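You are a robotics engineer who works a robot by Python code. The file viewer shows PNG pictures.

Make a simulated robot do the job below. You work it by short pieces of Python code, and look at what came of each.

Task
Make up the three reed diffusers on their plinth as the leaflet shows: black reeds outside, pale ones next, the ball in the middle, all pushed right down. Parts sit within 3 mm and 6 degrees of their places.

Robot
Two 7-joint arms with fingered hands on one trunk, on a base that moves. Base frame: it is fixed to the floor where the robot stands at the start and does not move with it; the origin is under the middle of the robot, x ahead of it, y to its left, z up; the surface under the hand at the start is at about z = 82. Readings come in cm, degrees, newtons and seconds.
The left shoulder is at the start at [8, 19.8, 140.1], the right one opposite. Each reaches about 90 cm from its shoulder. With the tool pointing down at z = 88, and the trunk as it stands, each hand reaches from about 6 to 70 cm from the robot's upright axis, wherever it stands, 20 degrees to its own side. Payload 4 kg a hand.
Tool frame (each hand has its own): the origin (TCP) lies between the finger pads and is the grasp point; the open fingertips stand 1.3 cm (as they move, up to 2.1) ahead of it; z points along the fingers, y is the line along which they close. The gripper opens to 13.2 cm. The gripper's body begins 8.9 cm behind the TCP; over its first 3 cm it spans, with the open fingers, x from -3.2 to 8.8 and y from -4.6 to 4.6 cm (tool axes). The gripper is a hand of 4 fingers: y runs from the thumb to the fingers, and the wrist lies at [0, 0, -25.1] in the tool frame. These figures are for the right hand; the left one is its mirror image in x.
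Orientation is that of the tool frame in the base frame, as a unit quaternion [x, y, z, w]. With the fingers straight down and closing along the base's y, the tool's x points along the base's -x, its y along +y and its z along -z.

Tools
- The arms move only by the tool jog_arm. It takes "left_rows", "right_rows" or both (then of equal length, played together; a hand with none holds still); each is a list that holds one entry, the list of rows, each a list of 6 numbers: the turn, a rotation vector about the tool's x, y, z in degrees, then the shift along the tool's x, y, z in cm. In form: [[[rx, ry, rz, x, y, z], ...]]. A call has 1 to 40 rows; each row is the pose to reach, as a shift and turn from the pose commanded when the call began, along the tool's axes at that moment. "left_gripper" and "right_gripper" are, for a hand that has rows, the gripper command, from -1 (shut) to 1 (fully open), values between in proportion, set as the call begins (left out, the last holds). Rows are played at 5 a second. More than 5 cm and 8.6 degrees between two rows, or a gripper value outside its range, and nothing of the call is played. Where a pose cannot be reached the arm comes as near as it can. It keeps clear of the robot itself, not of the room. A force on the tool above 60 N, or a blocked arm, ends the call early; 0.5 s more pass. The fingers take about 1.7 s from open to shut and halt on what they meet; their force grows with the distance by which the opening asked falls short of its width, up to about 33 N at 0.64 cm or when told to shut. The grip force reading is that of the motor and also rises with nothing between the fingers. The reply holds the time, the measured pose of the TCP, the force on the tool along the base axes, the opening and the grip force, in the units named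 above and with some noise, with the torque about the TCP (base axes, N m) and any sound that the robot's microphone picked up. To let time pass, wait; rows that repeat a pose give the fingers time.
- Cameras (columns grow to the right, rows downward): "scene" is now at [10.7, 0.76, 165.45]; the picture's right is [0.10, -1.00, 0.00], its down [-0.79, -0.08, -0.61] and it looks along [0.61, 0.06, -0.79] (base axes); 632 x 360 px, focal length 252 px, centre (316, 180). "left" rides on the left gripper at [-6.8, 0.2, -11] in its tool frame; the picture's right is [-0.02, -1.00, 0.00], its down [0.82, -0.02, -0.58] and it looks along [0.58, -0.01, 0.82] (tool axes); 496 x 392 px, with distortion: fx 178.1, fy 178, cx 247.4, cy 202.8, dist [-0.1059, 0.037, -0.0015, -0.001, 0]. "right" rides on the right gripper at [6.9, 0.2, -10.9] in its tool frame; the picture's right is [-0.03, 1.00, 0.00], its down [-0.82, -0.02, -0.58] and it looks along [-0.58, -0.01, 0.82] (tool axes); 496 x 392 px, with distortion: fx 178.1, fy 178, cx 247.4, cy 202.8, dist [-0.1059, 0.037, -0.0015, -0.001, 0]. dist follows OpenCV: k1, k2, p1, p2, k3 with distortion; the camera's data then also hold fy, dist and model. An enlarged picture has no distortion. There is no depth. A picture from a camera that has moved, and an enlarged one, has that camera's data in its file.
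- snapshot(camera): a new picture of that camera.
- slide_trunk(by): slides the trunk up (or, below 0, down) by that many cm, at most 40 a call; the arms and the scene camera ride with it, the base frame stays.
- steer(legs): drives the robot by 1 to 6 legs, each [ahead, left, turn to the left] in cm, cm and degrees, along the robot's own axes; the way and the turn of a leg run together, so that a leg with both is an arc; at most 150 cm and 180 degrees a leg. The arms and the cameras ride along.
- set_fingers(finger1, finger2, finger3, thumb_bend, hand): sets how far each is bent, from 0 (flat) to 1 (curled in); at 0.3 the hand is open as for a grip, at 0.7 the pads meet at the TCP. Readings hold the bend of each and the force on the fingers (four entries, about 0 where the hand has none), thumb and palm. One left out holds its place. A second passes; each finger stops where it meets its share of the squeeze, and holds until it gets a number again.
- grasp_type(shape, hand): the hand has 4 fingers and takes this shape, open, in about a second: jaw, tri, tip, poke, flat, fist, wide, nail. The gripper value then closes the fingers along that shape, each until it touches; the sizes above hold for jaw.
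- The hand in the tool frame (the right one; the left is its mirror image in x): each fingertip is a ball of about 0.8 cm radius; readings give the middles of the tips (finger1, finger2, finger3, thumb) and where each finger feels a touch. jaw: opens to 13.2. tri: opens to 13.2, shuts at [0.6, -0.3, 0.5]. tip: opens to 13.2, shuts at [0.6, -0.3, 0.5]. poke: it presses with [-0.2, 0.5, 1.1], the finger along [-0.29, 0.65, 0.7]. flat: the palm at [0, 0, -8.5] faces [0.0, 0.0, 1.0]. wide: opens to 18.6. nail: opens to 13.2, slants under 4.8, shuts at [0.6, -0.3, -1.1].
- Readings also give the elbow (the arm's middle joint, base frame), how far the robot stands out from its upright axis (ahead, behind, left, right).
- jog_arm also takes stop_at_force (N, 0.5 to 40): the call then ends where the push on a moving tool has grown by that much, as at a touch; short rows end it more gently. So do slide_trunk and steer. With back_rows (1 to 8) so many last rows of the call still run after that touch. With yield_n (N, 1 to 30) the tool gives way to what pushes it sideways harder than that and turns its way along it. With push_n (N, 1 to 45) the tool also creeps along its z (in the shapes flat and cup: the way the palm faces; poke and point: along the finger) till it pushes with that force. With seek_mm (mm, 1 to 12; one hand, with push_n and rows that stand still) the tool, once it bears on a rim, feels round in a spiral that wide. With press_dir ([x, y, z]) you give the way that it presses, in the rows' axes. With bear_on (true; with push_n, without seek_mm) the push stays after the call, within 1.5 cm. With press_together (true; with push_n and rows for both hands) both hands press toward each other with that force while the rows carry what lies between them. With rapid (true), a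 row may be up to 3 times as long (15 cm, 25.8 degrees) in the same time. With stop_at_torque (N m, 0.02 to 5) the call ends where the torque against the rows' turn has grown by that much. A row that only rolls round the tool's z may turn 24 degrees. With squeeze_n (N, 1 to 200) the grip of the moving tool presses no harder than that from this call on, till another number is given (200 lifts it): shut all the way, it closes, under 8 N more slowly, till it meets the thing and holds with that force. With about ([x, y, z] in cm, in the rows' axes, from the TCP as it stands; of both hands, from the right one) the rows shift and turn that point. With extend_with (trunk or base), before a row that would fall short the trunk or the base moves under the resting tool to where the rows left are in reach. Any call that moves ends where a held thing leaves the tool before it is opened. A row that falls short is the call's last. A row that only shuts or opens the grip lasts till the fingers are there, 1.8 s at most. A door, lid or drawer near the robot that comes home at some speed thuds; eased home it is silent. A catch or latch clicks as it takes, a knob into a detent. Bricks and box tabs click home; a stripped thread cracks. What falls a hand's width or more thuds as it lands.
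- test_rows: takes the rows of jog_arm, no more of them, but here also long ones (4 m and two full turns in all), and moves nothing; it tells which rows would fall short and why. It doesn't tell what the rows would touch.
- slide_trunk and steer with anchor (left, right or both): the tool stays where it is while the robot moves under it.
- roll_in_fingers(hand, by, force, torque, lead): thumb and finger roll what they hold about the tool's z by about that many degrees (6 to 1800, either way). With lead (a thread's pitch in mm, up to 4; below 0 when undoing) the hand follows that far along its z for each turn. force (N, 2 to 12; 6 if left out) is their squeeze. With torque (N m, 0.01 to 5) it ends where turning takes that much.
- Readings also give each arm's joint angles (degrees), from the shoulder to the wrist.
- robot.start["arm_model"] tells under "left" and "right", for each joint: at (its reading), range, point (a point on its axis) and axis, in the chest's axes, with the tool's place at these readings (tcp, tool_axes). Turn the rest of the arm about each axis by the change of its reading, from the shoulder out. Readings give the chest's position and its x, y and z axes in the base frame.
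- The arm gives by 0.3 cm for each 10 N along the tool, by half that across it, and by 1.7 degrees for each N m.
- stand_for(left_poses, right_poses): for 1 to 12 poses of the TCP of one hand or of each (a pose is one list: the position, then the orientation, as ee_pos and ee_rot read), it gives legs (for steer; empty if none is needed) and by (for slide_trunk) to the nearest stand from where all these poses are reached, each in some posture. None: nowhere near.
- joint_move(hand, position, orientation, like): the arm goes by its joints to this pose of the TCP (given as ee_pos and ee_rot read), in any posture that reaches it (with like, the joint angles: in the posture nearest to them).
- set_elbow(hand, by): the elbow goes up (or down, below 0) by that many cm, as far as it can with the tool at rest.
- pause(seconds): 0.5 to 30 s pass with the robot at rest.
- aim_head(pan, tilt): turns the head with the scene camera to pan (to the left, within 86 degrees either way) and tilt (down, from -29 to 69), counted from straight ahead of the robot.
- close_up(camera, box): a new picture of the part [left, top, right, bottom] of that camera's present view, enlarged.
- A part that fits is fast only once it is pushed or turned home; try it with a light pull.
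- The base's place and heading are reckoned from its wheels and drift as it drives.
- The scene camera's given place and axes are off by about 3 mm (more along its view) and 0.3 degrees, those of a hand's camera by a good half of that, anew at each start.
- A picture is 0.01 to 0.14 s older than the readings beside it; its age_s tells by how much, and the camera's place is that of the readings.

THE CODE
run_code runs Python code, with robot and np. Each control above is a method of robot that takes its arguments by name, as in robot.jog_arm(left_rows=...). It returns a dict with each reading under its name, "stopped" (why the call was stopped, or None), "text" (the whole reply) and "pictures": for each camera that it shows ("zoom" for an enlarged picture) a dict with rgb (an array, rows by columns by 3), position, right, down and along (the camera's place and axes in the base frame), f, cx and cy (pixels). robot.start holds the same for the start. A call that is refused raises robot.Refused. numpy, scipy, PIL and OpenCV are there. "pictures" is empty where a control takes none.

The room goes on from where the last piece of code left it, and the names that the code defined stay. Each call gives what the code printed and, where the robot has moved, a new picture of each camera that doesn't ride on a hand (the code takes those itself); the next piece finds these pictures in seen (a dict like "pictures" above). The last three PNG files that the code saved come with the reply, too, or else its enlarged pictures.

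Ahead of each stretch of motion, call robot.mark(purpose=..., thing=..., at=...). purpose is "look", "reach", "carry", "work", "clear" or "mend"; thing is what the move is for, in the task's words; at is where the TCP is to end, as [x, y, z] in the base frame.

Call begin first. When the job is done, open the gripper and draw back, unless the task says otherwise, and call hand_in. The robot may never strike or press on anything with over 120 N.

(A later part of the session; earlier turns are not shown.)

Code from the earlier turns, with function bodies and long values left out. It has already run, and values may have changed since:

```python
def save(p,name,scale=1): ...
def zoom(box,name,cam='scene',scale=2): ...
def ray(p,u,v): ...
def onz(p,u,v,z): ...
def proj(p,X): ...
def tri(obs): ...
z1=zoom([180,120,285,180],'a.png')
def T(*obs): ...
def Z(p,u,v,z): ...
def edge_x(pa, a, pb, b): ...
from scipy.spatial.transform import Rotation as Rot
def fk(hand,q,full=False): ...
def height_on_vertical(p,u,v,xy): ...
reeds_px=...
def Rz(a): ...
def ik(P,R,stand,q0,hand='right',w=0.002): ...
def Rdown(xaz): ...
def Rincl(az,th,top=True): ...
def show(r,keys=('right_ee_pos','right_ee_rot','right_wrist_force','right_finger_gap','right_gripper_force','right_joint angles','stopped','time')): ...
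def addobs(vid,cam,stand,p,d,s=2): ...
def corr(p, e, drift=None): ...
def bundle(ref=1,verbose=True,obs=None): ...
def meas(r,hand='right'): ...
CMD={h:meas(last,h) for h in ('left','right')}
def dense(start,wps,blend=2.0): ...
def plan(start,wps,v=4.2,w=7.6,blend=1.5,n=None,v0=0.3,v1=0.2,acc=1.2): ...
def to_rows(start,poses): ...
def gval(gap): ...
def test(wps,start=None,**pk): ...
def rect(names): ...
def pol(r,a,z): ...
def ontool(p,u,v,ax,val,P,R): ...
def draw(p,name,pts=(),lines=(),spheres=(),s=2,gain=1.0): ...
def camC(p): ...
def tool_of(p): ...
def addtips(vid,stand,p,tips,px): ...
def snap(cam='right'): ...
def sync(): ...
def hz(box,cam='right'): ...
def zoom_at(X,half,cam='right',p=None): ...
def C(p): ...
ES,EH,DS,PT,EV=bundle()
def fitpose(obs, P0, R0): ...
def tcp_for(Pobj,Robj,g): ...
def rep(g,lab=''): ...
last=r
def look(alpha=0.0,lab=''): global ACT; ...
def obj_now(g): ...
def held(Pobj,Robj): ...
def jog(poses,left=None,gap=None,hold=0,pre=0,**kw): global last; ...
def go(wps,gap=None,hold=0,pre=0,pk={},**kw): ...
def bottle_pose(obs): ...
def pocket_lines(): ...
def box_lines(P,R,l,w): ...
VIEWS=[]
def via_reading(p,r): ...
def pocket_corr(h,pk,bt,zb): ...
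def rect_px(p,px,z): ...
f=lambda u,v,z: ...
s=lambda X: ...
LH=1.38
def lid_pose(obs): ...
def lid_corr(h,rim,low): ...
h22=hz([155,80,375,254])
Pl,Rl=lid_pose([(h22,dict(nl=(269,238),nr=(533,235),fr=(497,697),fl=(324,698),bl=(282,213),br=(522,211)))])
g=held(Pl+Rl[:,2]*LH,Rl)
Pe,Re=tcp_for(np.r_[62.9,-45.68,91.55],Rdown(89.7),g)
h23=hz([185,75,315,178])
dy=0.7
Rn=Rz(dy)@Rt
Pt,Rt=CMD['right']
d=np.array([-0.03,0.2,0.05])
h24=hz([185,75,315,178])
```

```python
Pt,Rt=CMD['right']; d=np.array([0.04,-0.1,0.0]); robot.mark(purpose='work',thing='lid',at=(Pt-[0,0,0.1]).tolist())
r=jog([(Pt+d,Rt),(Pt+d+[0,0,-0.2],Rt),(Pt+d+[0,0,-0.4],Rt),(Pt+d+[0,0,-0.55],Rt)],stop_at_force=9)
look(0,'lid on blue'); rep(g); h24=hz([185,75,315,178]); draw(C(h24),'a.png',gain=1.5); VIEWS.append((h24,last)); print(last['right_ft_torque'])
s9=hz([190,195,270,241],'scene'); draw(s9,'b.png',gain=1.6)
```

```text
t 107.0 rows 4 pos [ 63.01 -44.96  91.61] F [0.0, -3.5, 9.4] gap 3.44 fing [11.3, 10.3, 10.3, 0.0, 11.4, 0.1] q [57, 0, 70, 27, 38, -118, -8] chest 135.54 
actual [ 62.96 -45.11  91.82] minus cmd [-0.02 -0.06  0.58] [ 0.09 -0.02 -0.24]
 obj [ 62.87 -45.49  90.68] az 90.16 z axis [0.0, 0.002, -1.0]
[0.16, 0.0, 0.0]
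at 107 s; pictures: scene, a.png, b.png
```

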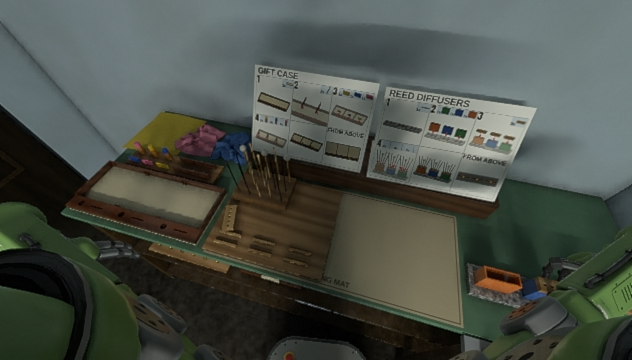

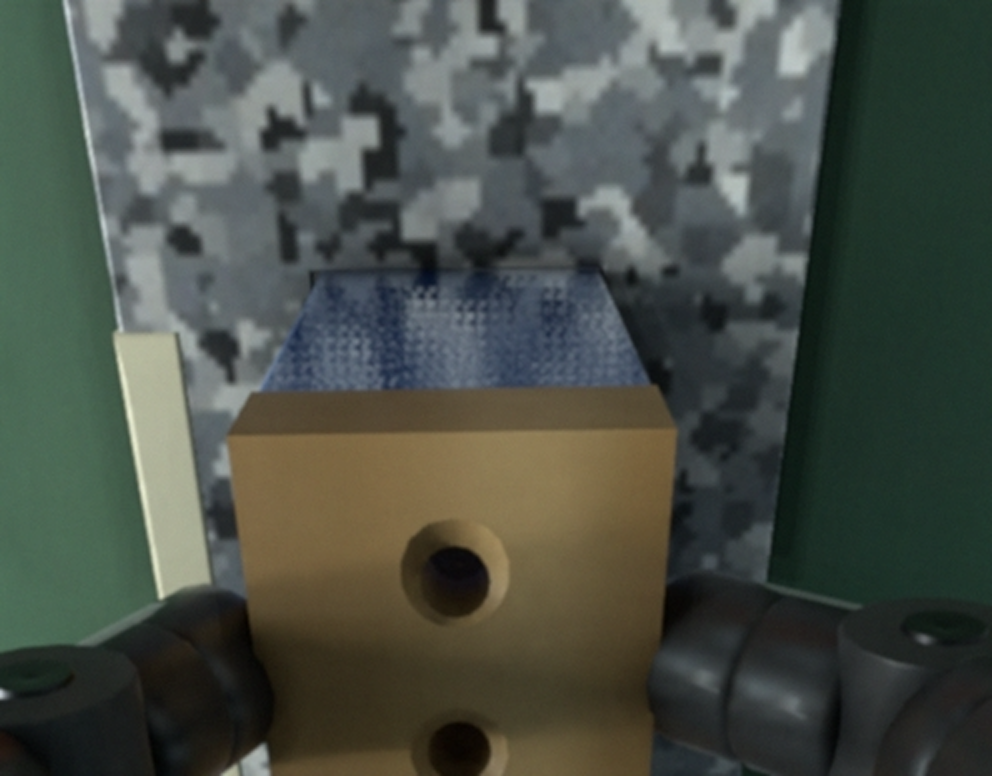

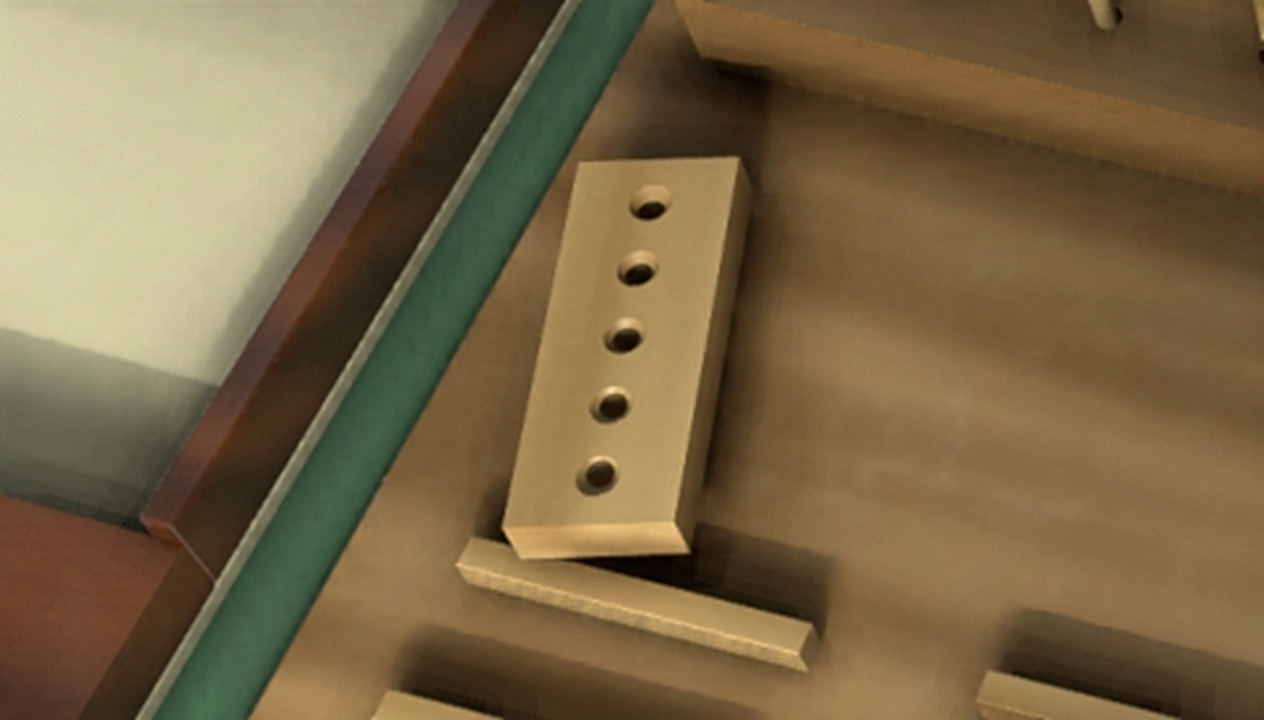

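```python
Pt,Rt=CMD['right']; d=np.array([0.02,-0.06,0.68]); robot.mark(purpose='mend',thing='lid',at=(Pt+d).tolist())
r=jog([(Pt+d,Rt)],hold=2)
look(0,'lid on blue'); rep(g); h25=hz([185,75,315,178]); draw(C(h25),'a.png',gain=1.5); VIEWS.append((h25,last)); print(last['right_ft_torque'])
```

```text
t 107.6 rows 3 pos [ 63.01 -45.    91.67] F [0.0, -1.0, 0.5] gap 3.44 fing [10.8, 10.1, 10.4, 0.0, 10.8, 0.0] q [57, 0, 70, 27, 38, -119, -8] chest 135.42 
actual [ 62.94 -45.15  91.76] minus cmd [-0.06 -0.04 -0.17] [ 0.15  0.14 -0.18]
 obj [ 62.84 -45.53  90.61] az 90.22 z axis [-0.002, 0.003, -1.0]
[0.1, -0.05, 0.01]
at 108 s; pictures: scene, a.png
```

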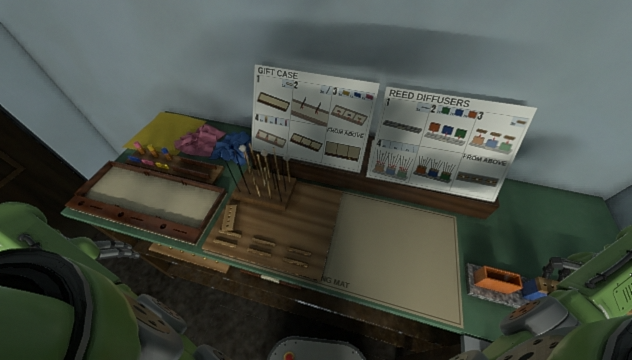

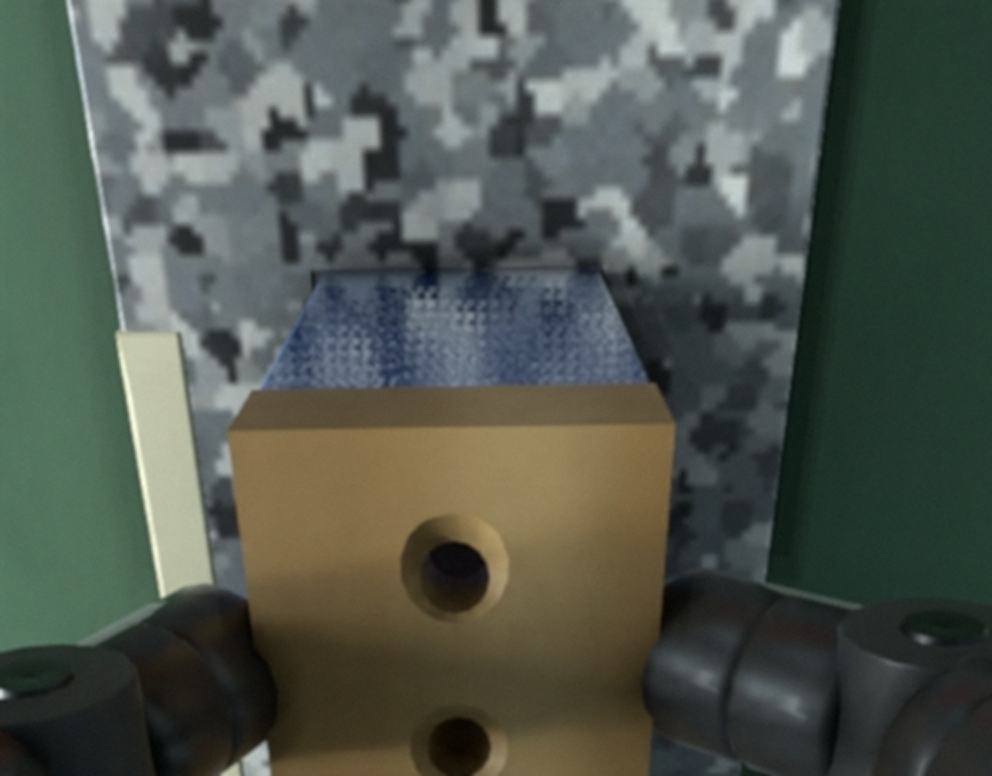

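```python
Pt,Rt=CMD['right']; d=np.array([0.02,-0.1,0.12])
r=jog([(Pt+d,Rt)],hold=2)
look(0,'lid on blue'); rep(g); h25=hz([185,75,315,178]); draw(C(h25),'a.png',gain=1.5); VIEWS.append((h25,last)); print(last['right_ft_torque'])
```

```text
t 108.3 rows 3 pos [ 63.12 -45.18  91.77] F [-0.2, 1.0, -0.3] gap 3.44 fing [10.3, 10.2, 10.5, 0.0, 10.3, 0.1] q [57, 1, 70, 27, 38, -118, -8] chest 135.43 
actual [ 63.17 -45.28  91.93] minus cmd [ 0.15 -0.07 -0.11] [ 0.11  0.22 -0.25]
 obj [ 63.07 -45.67  90.79] az 90.15 z axis [-0.004, 0.002, -1.0]
[0.04, 0.03, 0.01]
at 108 s; pictures: scene, a.png
```

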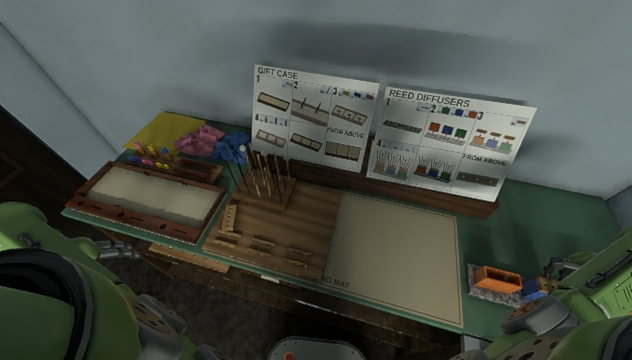

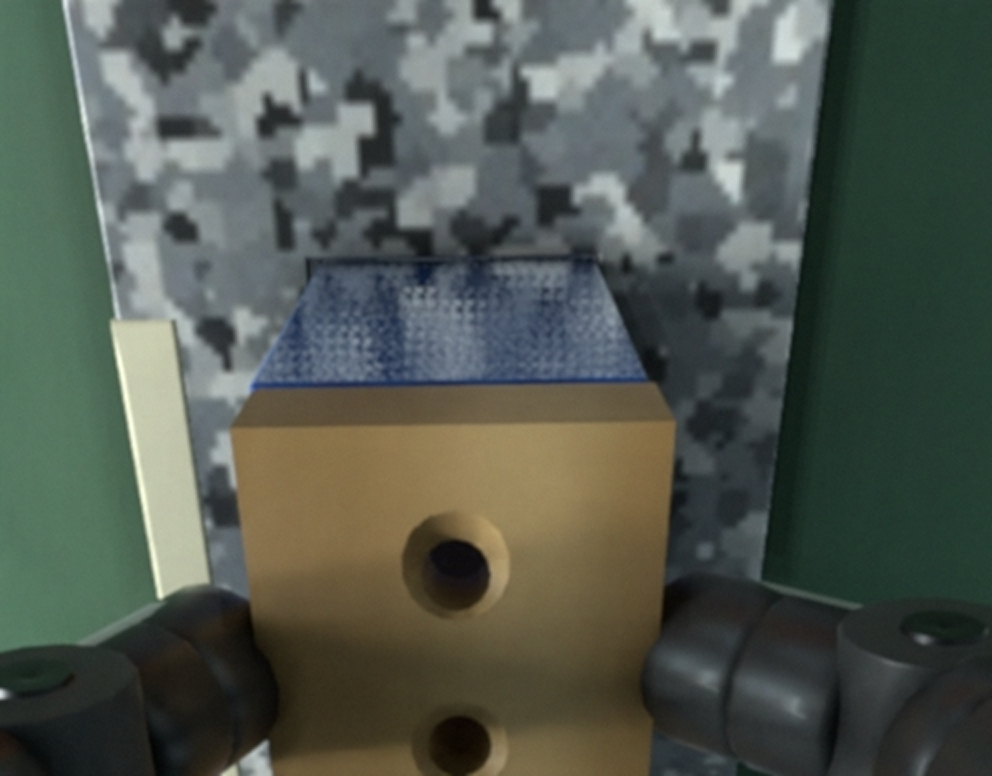

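```python
Pt,Rt=CMD['right']; robot.mark(purpose='work',thing='lid',at=(Pt-[0,0,0.4]).tolist())
r=go([(Pt+[-0.03,0,-1.0],Rt)],pk=dict(v=0.2,v0=0.1,v1=0.1),stop_at_force=6)
look(0,'lid on blue'); rep(g); h25=hz([185,75,315,178]); draw(C(h25),'a.png',gain=1.5); VIEWS.append((h25,last)); print(last['right_ft_torque'])
```

```text
t 109.8 rows 6 pos [ 63.2  -45.19  91.63] F [-0.6, 0.8, 2.4] gap 3.44 fing [10.5, 10.1, 10.6, 0.0, 10.9, 0.0] q [57, 1, 70, 27, 38, -118, -8] chest 135.43 STOP stopped in row 5 (right hand): the force on the tool changed by as much as was asked; the 
actual [ 63.11 -45.32  91.75] minus cmd [ 0.1  -0.11 -0.  ] [ 0.15  0.18 -0.2 ]
 obj [ 63.01 -45.7   90.6 ] az 90.2 z axis [-0.003, 0.003, -1.0]
[0.09, 0.0, 0.02]
at 110 s; pictures: scene, a.png
```

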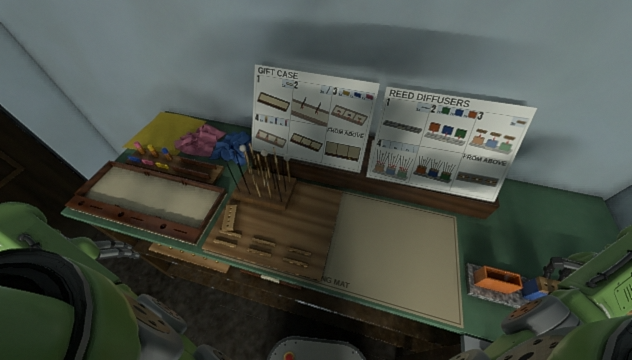

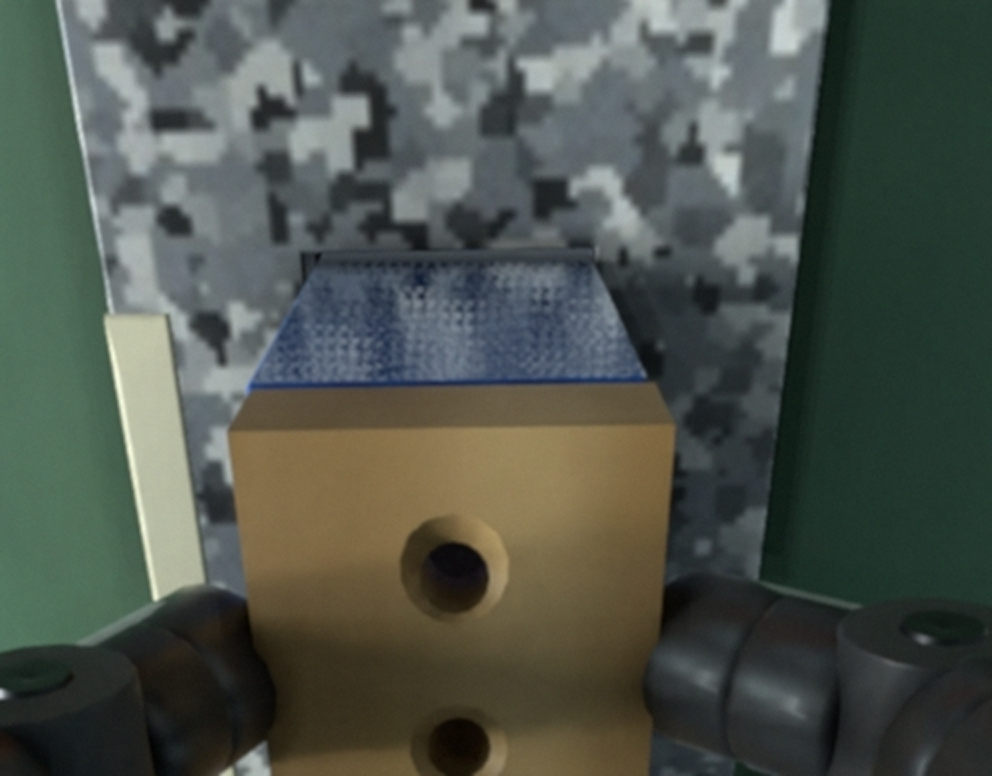

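```python
c3,a3,P3_=rect_px(s9,[(503,528),(579,162),(740,156),(675,521)],85.3); a3%=360
print('case base edge',Z(C(s9),215,585,83.2),Z(C(s9),565,0,83.2),'table',Z(C(s9),220,600,82.4))
X=Z(C(s9),215,583,83.0); print('case corner top',height_on_vertical(C(s9),170,524,X[:2]))
q0=np.array(last['right_joint angles'])
def reach(P,R,stand):
    W=np.array(P)-25.1*R[:,2]; S=np.array([stand[0],stand[1],stand[3]])+Rz(stand[2])@np.array([7.8,-19.79,0]); return np.linalg.norm(W-S)
def Rx(a): return Rot.from_euler('x',a,degrees=True).as_matrix()
for cz in (133,129,127):
    st=(19.9,16.6,10.4,cz); print(cz,'lid3',round(reach(np.r_[c3[:2],85.2],Rdown(a3),st),1),'far ball',[round(reach([81,52.3,99.3],Rincl(46,t,False),st),1) for t in (50,55,60)],
      'last black',[round(reach(np.array([62.9,-62,92.5])+Rx(11.6)@[0,0,18.5],Rx(11.6)@Rincl(-62,t,False),st),1) for t in (50,55,60)])
    print(ik([66,-10,94.5],Rdown(120),st,q0),ik([62.9,-32.3,94],Rdown(90),st,q0))
```

```text
[61.43 50.97 85.3 ] -161.96 [np.float64(9.06), np.float64(3.59), np.float64(9.06), np.float64(3.59)]
case base edge [54.44 57.64 83.2 ] [70.18 57.74 83.2 ] table [54.42 57.83 82.4 ]
case corner top [54.56 57.78 85.75]
133 lid3 64.7 far ball [np.float64(59.0), np.float64(60.4), np.float64(61.9)] last black [np.float64(59.3), np.float64(61.3), np.float64(63.3)]
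(array([  24.18,  -36.99,   93.  ,   52.74,   53.76, -139.79,   10.  ]), np.float64(0.0012518483845231083)) (array([  54.58,  -11.83,   87.39,   27.22,   46.29, -129.  ,    2.16]), np.float64(0.00047680234056834275))
129 lid3 63.4 far ball [np.float64(58.1), np.float64(59.6), np.float64(61.3)] last black [np.float64(59.4), np.float64(61.4), np.float64(63.5)]
(array([  24.18,  -34.01,   93.  ,   56.86,   67.29, -156.42,   23.54]), np.float64(0.0028025730927814774)) (array([  54.57,  -10.7 ,   93.  ,   24.33,   50.8 , -135.72,    6.67]), np.float64(0.0006953229545443197))
127 lid3 62.8 far ball [np.float64(57.8), np.float64(59.4), np.float64(61.1)] last black [np.float64(59.6), np.float64(61.6), np.float64(63.7)]
(array([  24.18,  -33.68,   93.  ,   59.61,   72.38, -162.  ,   28.62]), np.float64(0.6604859927304779)) (array([  54.57,   -9.4 ,   93.  ,   26.22,   55.27, -141.86,   11.15]), np.float64(0.00104175964566836))
at 110 s; pictures: none, as the robot has not moved
```

```python
Pt,Rt=CMD['right']
robot.mark(purpose='reach',thing='lid',at=[c3[0],c3[1],85.3])
r=go([(Pt+[0,0.2,4.5],Rt),([67,-25,97],Rdown(110)),([70,-2,96.5],Rdown(150)),([66,14,95],Rdown(178))],gap=4.8,pre=2)
look(0,'mid'); s10=hz([505,268,632,340],'scene'); draw(s10,'b.png',gain=1.6)
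s11=hz([205,140,315,203],'scene'); draw(s11,'a.png',gain=1.6)
```

```text
t 116.1 rows 21 pos [66.13 14.04 94.88] F [-0.2, 0.1, -0.3] gap 4.69 fing [0.0, 0.1, 0.2, 0.0, 0.0, 0.0] q [-22, -17, 87, 33, 47, -130, -8] chest 135.25 
actual [66.11 13.93 95.01] minus cmd [ 0.11 -0.07  0.01] [-0.25  0.22 -0.36]
at 116 s; pictures: scene, b.png, a.png
```

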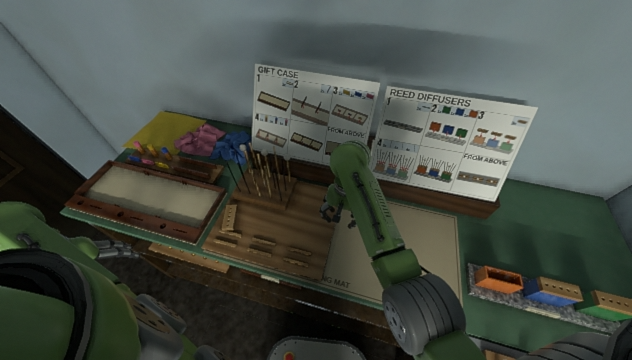

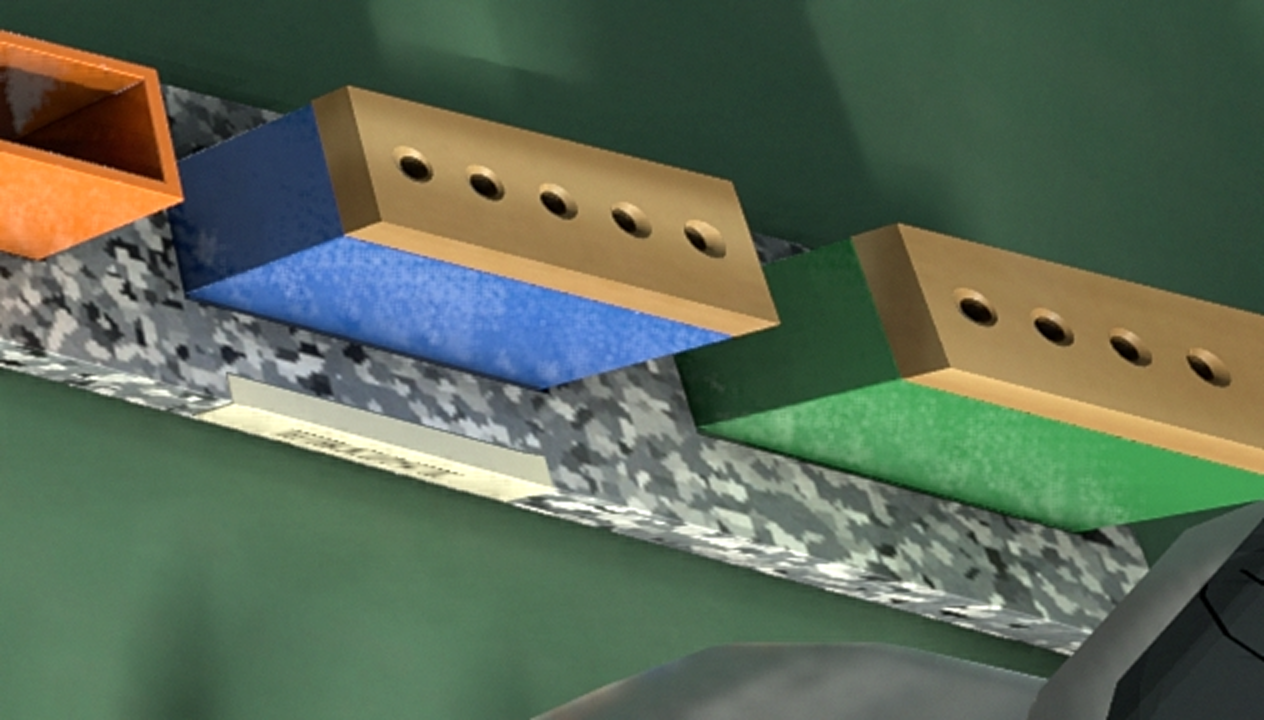

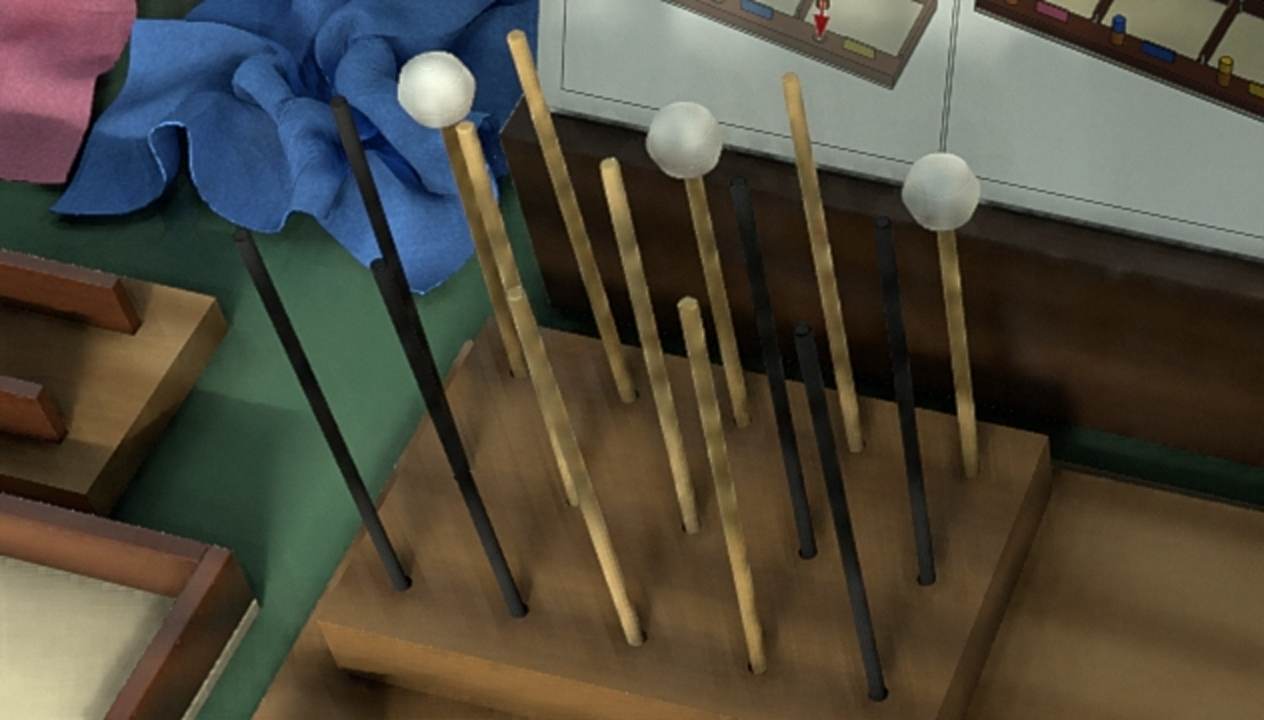

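```python
rect_px(s10,[(381,221),(779,323),(734,181),(348,85)],91.85)
print([Z(C(s10),*q,91.85) for q in [(413,163),(485,182),(558,201),(631,219),(705,238),(975,307),(1052,327),(1130,347),(1208,367)]])
tops11={(0,0):(241,236),(0,1):(380,265),(0,2):(516,293),(0,3):(687,302),(0,4):(803,330),(1,0):(338,101),(1,1):(466,127),(1,2):(609,162),(1,3):(738,183),(1,4):(883,222),(2,0):(436,89),(2,1):(516,35),(2,2):(685,140),(2,3):(791,77),(2,4):(941,191)}
bases11={(0,0):(403,585),(0,1):(518,611),(0,2):(635,639),(0,3):(757,667),(0,4):(878,695),(1,1):(573,501),(1,2):(690,527),(1,3):(807,553),(1,4):(927,580),(2,0):(518,372),(2,1):(628,397),(2,2):(742,422),(2,3):(855,447),(2,4):(970,472)}
for k in tops11:
    X,res=T((C(s11),*tops11[k]),(corr(z1,ES,DS[0]),*reeds_px[k][1])); print(k,reeds_px[k][2],X,res,Z(C(s11),*bases11[k],86.1) if k in bases11 else '')
r=robot.steer(legs=[[2.7,8.95,0]]); last=r; print(r['stopped'],r['robot x, y, heading'],r['chest position'],r['right_ee_pos'])
r=robot.slide_trunk(by=-3.8); last=r; print(r['text'][-600:],r['right_ee_pos'],r['left_ee_pos'])
```

```text
[ 63.09 -45.78  91.85] 90.35 [np.float64(9.21), np.float64(3.62), np.float64(9.24), np.float64(3.62)]
[array([ 63.1 , -42.35,  91.85]), array([ 63.09, -44.06,  91.85]), array([ 63.08, -45.78,  91.85]), array([ 63.11, -47.5 ,  91.85]), array([ 63.11, -49.21,  91.85]), array([ 63.12, -55.36,  91.85]), array([ 63.12, -57.08,  91.85]), array([ 63.12, -58.81,  91.85]), array([ 63.12, -60.52,  91.85])]
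(0, 0) B [ 70.91  51.89 103.06] [0.03 0.03] [71.43 51.74 86.1 ]
(0, 1) B [ 70.98  47.81 103.1 ] [0.04 0.04] [71.52 47.83 86.1 ]
(0, 2) P [ 71.31  44.14 102.77] [0.01 0.01] [71.55 43.88 86.1 ]
(0, 3) P [ 72.52  39.78 102.46] [0.03 0.03] [71.63 39.83 86.1 ]
(0, 4) B [ 72.2   36.3  102.82] [0.03 0.03] [71.69 35.86 86.1 ]
(1, 0) B [ 76.38  51.85 102.88] [0.05 0.05] 
(1, 1) P [ 76.47  48.   102.86] [0.03 0.03] [75.97 47.96 86.1 ]
(1, 2) P [ 76.75  43.92 102.36] [0.03 0.03] [76.04 43.92 86.1 ]
(1, 3) B [ 76.66  39.95 102.79] [0.05 0.05] [76.12 39.93 86.1 ]
(1, 4) B [ 76.47  35.68 102.71] [0.02 0.02] [76.19 35.89 86.1 ]
(2, 0) O [80.88 51.99 98.97] [0.03 0.03] [80.42 51.95 86.1 ]
(2, 1) P [ 80.38  48.32 102.66] [0.05 0.05] [80.45 47.99 86.1 ]
(2, 2) O [80.96 43.99 99.01] [0.02 0.02] [80.51 43.95 86.1 ]
(2, 3) P [ 81.24  40.24 102.4 ] [0.07 0.07] [80.56 39.99 86.1 ]
(2, 4) O [81.35 36.11 98.76] [0.03 0.03] [80.63 36.02 86.1 ]
None [19.99, 18.16, 10.5] [19.82, 18.53, 135.24] [67.09, 23.52, 94.99]
orce: 0.0
right_shape: jaw
right_bend: [0.56, 0.55, 0.55, 0.56]
right_finger forces: [0.1, 0.1, 0.0, 0.0, 0.0, 0.0]
right_fingertips: [[1.76, 3.23, 0.49], [-1.76, 3.2, 0.47], [-1.81, -3.14, 0.66], [1.79, -3.18, 0.53]]
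right_joint angles: [-22.4, -16.9, 86.3, 33.6, 46.8, -129.3, -8.7]
right_elbow: [41.29, 6.48, 113.19]
trunk travel left (down, up): [-72.4, 11.6]
robot x, y, heading: [19.98, 18.12, 10.5]
stands out: [53.3, 27.5, 64.6, 28.6]
chest position: [19.81, 18.19, 131.76]
chest axes: [[0.9837, 0.1801, -0.0013], [-0.1801, 0.9837, -0.0012], [0.0011, 0.0014, 1.0]]
head pan, tilt: [5.5, 52.2] [66.94, 23.39, 91.13] [34.18, 77.35, 92.38]
at 119 s; pictures: scene
```

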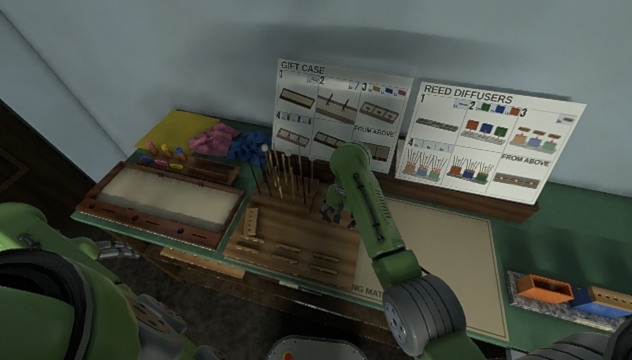

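```python
sync(); look(0,'standB')
s12=hz([230,140,340,203],'scene'); draw(s12,'a.png',gain=1.6)
s13=hz([215,195,295,241],'scene'); draw(s13,'b.png',gain=1.6)
s14=hz([500,262,632,337],'scene'); draw(s14,'c.png',gain=1.6)
```

```text
actual [66.89 23.32 91.35] minus cmd [0. 0. 0.] [0. 0. 0.]
at 119 s; pictures: a.png, b.png, c.png
```

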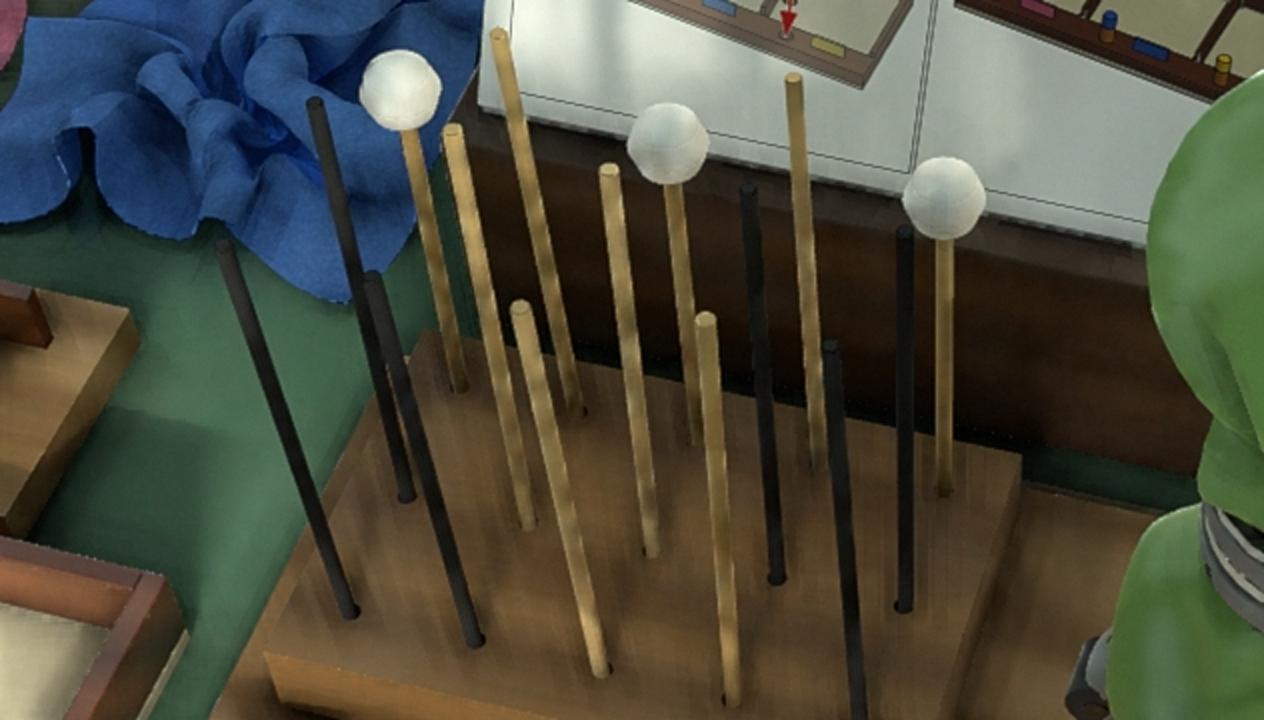

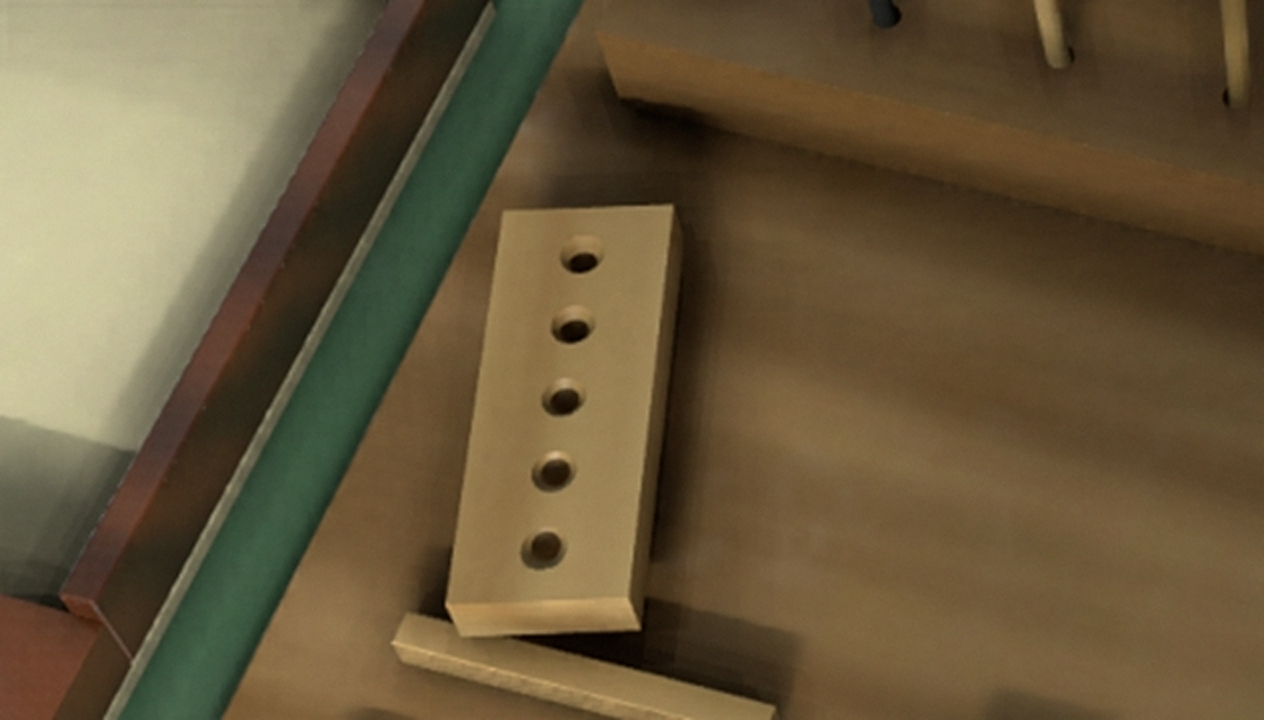

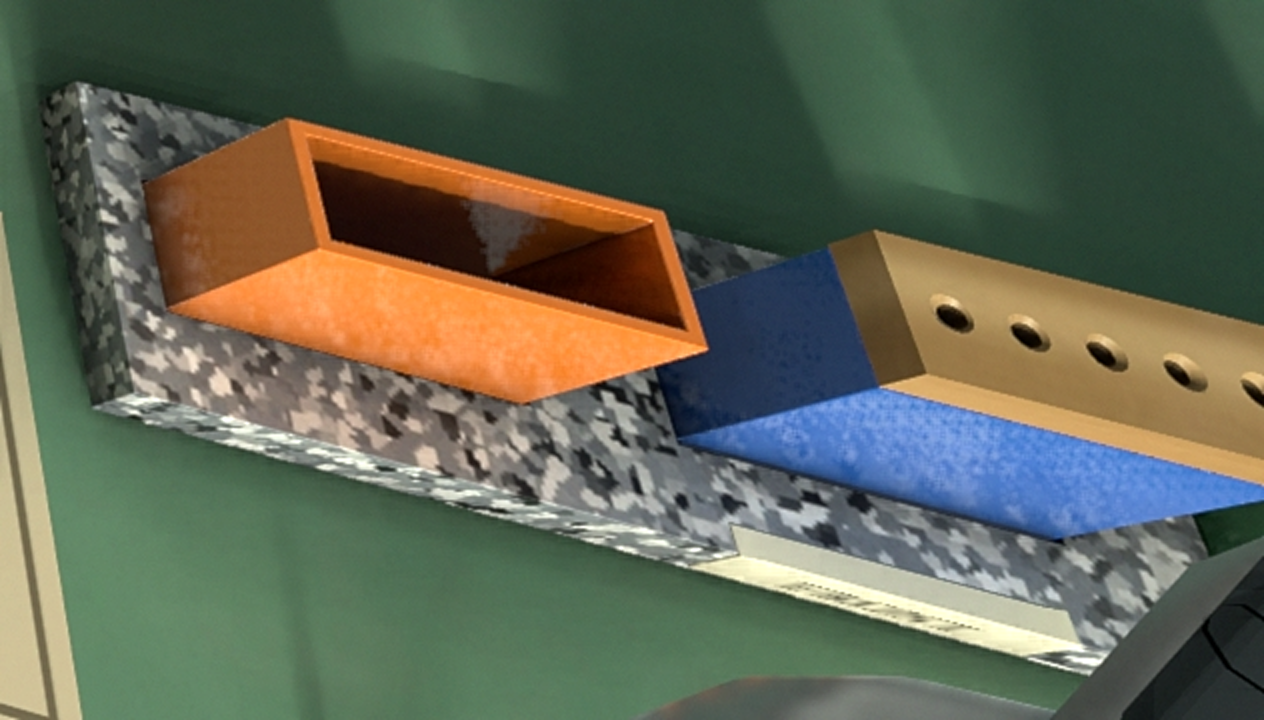

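```python
c3,a3,P3_=rect_px(s13,[(446,604),(502,211),(673,204),(630,598)],85.3); a3%=360
rimL=rect_px(s14,[(321,247),(708,349),(666,212),(288,118)],90.45)
print([Z(C(s14),*q,91.85) for q in [(952,313),(1028,332),(1106,352),(1185,372)]])
tops12={(0,0):(225,245),(0,1):(372,276),(0,2):(520,306),(0,3):(706,318),(0,4):(830,346),(1,0):(315,102),(1,1):(453,129),(1,2):(610,169),(1,3):(749,188),(1,4):(905,231),(2,0):(400,90),(2,1):(499,34),(2,2):(668,143),(2,3):(794,78),(2,4):(944,198)}
for k in tops12:
    z=98.95 if reeds_px[k][2]=='O' else 102.75
    print(k,Z(C(s12),*tops12[k],z),Z(C(s12),*tops12[k],z)-Z(C(s11),*tops11[k],z))
Rg=Rdown(a3); Pg=np.r_[c3[:2],85.25]+Rg[:,0]*0.3
test([([61,35,91],Rdown(190)),(Pg+[0,-2,5],Rg),(Pg+[0,0,2.5],Rg),(Pg,Rg)])
test([(Pg+[0,0,5],Rg),(Pg,Rg),(Pg+[0,0,4],Rg),([63,28,90],Rdown(185)),([71,5,92],Rdown(150)),([69,-18,94.5],Rdown(110)),([62.9,-32.3,94],Rdown(90)),([62.9,-32.3,91.7],Rdown(90))])
```

```text
[61.4  51.19 85.3 ] -161.62 [np.float64(9.04), np.float64(3.6), np.float64(9.08), np.float64(3.62)]
[ 62.89 -32.52  90.45] 90.08 [np.float64(9.09), np.float64(3.54), np.float64(9.21), np.float64(3.46)]
[array([ 63.14, -42.19,  91.85]), array([ 63.15, -43.88,  91.85]), array([ 63.15, -45.6 ,  91.85]), array([ 63.15, -47.33,  91.85])]
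(0, 0) [ 71.18  52.3  102.75] [0.05 0.16 0.  ]
(0, 1) [ 71.25  48.32 102.75] [0.02 0.24 0.  ]
(0, 2) [ 71.35  44.39 102.75] [0.02 0.23 0.  ]
(0, 3) [ 72.26  39.8  102.75] [-0.03  0.13  0.  ]
(0, 4) [ 72.25  36.57 102.75] [0.01 0.21 0.  ]
(1, 0) [ 76.48  52.18 102.75] [0.   0.19 0.  ]
(1, 1) [ 76.57  48.31 102.75] [0.02 0.21 0.  ]
(1, 2) [ 76.36  43.86 102.75] [-0.06  0.13  0.  ]
(1, 3) [ 76.72  40.18 102.75] [0.05 0.17 0.  ]
(1, 4) [ 76.41  35.89 102.75] [-0.01  0.21  0.  ]
(2, 0) [80.86 52.24 98.95] [-0.03  0.2   0.  ]
(2, 1) [ 80.21  48.46 102.75] [-0.07  0.15  0.  ]
(2, 2) [81.01 44.25 98.95] [0.01 0.21 0.  ]
(2, 3) [ 80.83  40.3  102.75] [-0.06  0.18  0.  ]
(2, 4) [81.14 36.25 98.95] [-0.03  0.19 -0.  ]
12 every row is in reach
right fingertips at the last pose, as now bent (base frame): [[58.5, 53.6, 84.6], [62.0, 54.8, 84.6], [64.0, 48.7, 84.5], [60.6, 47.6, 84.6]]
33 every row is in reach
right fingertips at the last pose, as now bent (base frame): [[66.4, -30.4, 91.1], [66.4, -34.0, 91.1], [60.0, -34.0, 91.0], [60.0, -30.4, 91.1]]
at 119 s; pictures: scene
```

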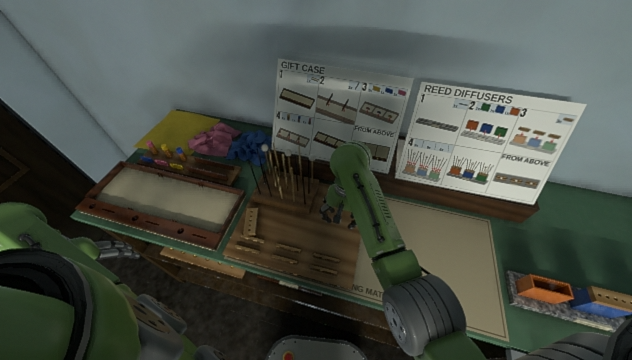

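```python
robot.mark(purpose='reach',thing='lid',at=Pg.tolist())
r=go([([61.5,33,91],Rdown(190)),(Pg+[0,-2,5],Rg),(Pg+[0,0,2.5],Rg)])
look(0,'lid3 hover'); h26=hz([150,60,370,234]); draw(C(h26),'a.png',gain=1.7,lines=[list(P3_)+[P3_[0]]]); VIEWS.append((h26,last))
```

```text
t 121.6 rows 11 pos [61.13 51.05 87.65] F [0.1, 0.6, 0.4] gap 4.69 fing [0.1, 0.0, 0.0, 0.0, 0.0, 0.0] q [-49, 43, 30, 14, 34, -107, -15] chest 131.08 
actual [61.27 51.16 87.76] minus cmd [0.15 0.07 0.01] [-0.23 -0.04  0.17]
at 122 s; pictures: scene, a.png
```

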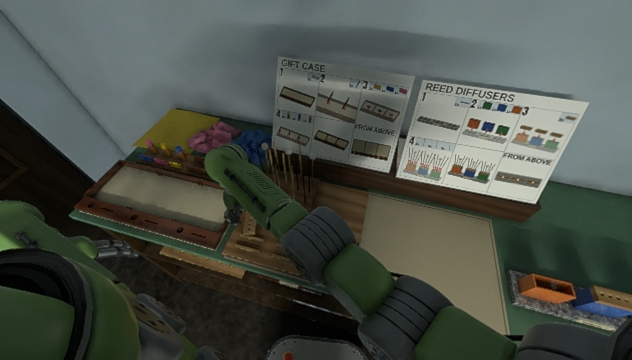

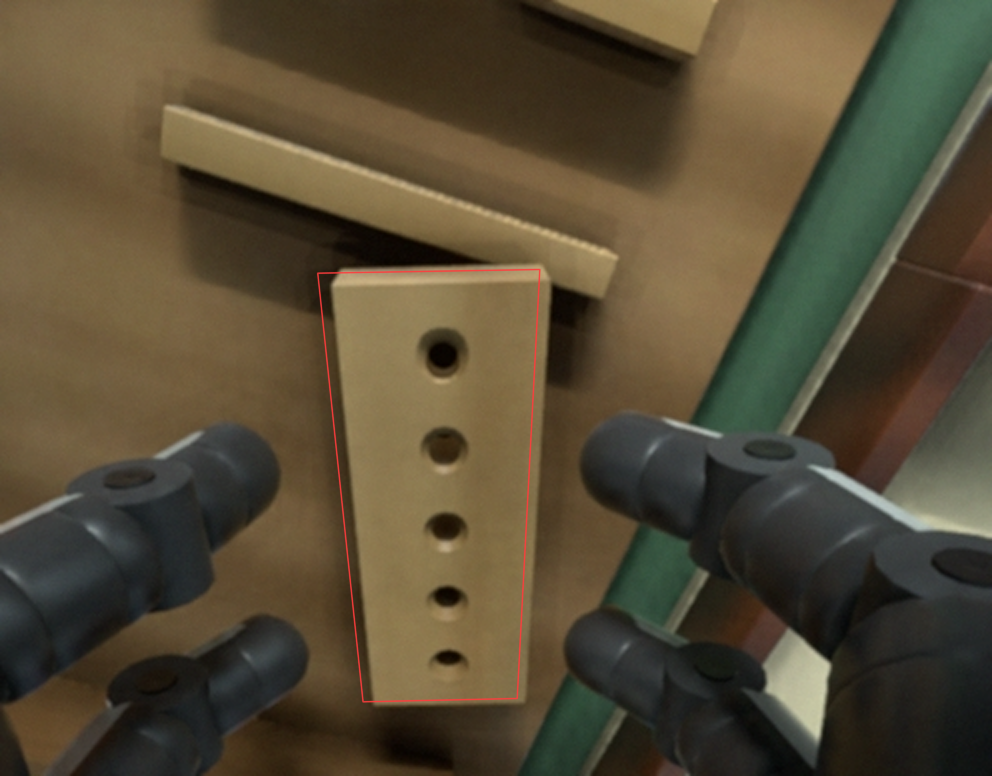

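```python
Pt,Rt=CMD['right']
r=go([(Pt+Rt[:,1]*0.14+[0,0,-2.55],Rt)],pk=dict(v=1.0),stop_at_force=5)
if not r['stopped']:
    r=jog([CMD['right']],gap=0,squeeze_n=12)
look(0,'lid3 grip'); h27=hz([155,80,375,254]); draw(C(h27),'a.png',gain=1.6)
```

```text
t 123.3 rows 4 pos [61.19 51.37 85.1 ] F [1.8, -0.1, -1.0] gap 4.69 fing [0.0, 0.1, 0.0, 0.0, 0.1, 0.0] q [-49, 46, 23, 15, 31, -101, -18] chest 131.08 
t 124.5 rows 1 pos [61.21 51.37 85.07] F [0.6, -0.8, 0.4] gap 3.05 fing [10.5, 10.2, 10.3, 0.0, 10.6, 0.1] q [-49, 46, 23, 15, 31, -101, -18] chest 131.08 
actual [61.31 51.25 84.97] minus cmd [ 0.24  0.03 -0.23] [-0.22 -0.09 -0.01]
at 125 s; pictures: scene, a.png
```

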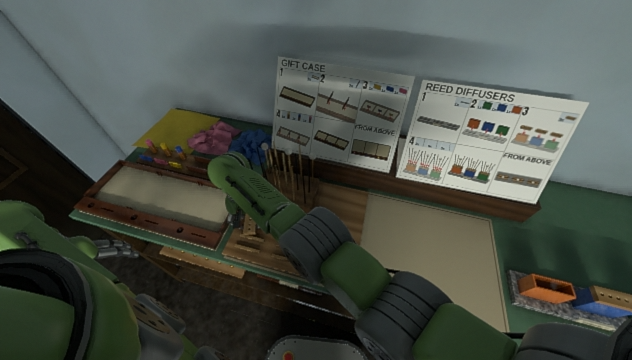

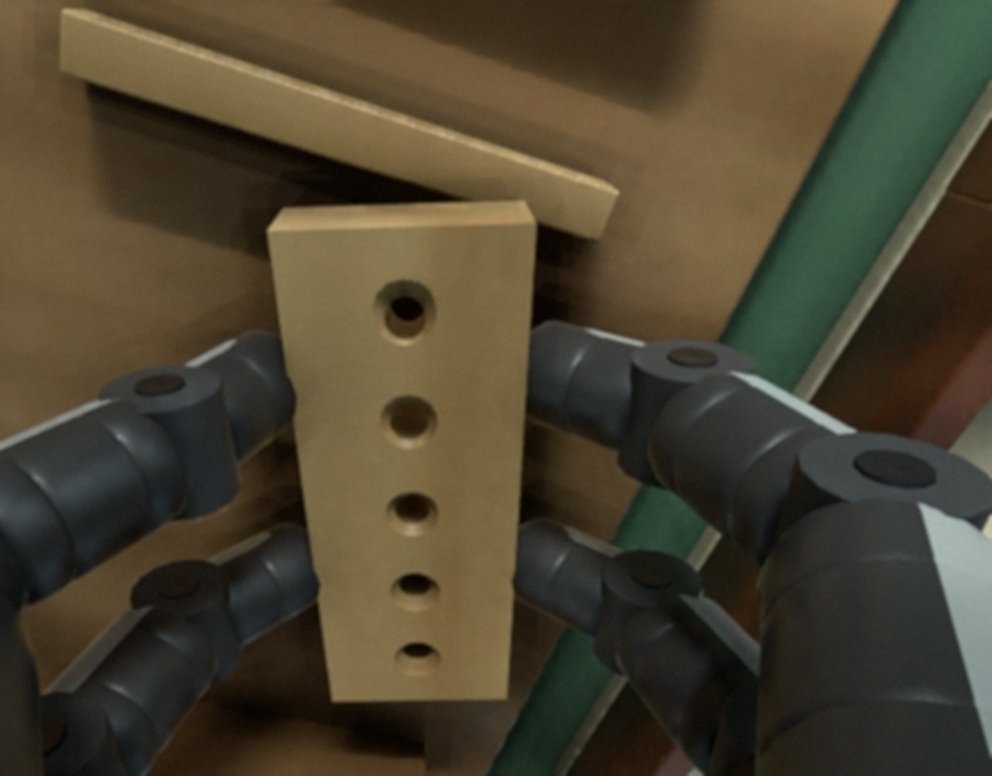

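```python
Pl,Rl=lid_pose([(h27,dict(nl=(267,231),nr=(536,222),fr=(507,698),fl=(332,701),bl=(281,208),br=(526,201)))]); print(Rl[:,2])
g=held(Pl+Rl[:,2]*LH,Rl)
Pt,Rt=CMD['right']; Pe,Re=tcp_for(np.r_[62.85,-32.45,91.5],Rdown(90.1),g)
robot.mark(purpose='carry',thing='lid',at=(Pe-[0,0,1.0]).tolist())
r=go([(Pt+[0,0,3.5],Rt),([62,28,90],Rdown(185)),([70,6,92],Rdown(150)),([68.5,-16,94],Rdown(110)),(Pe+[0.5,2.5,1.8],Re),(Pe,Re)],hold=2,pk=dict(blend=1.0))
look(0,'lid over orange'); rep(g)
h28=hz([185,75,315,178]); draw(C(h28),'a.png',gain=1.5); VIEWS.append((h28,last))
```

```text
fit rms 0.52
in tool [-0.25 -0.01 -0.38] [-0.6   1.83 -0.3 ] world top [61.55 51.33 85.35]
[-0.03 -0.   -1.  ]
t 130.2 rows 28 pos [ 63.43 -32.49  92.34] F [1.2, -0.1, 1.8] gap 3.08 fing [11.6, 10.1, 10.3, 0.1, 10.7, 0.1] q [55, -8, 84, 28, 45, -129, 2] chest 131.18 
actual [ 63.38 -32.38  92.49] minus cmd [ 0.53 -0.17 -0.01] [-0.06 -0.08  0.19]
 obj [ 63.38 -32.62  91.49] az 90.29 z axis [0.001, -0.001, -1.0]
at 130 s; pictures: scene, a.png
```

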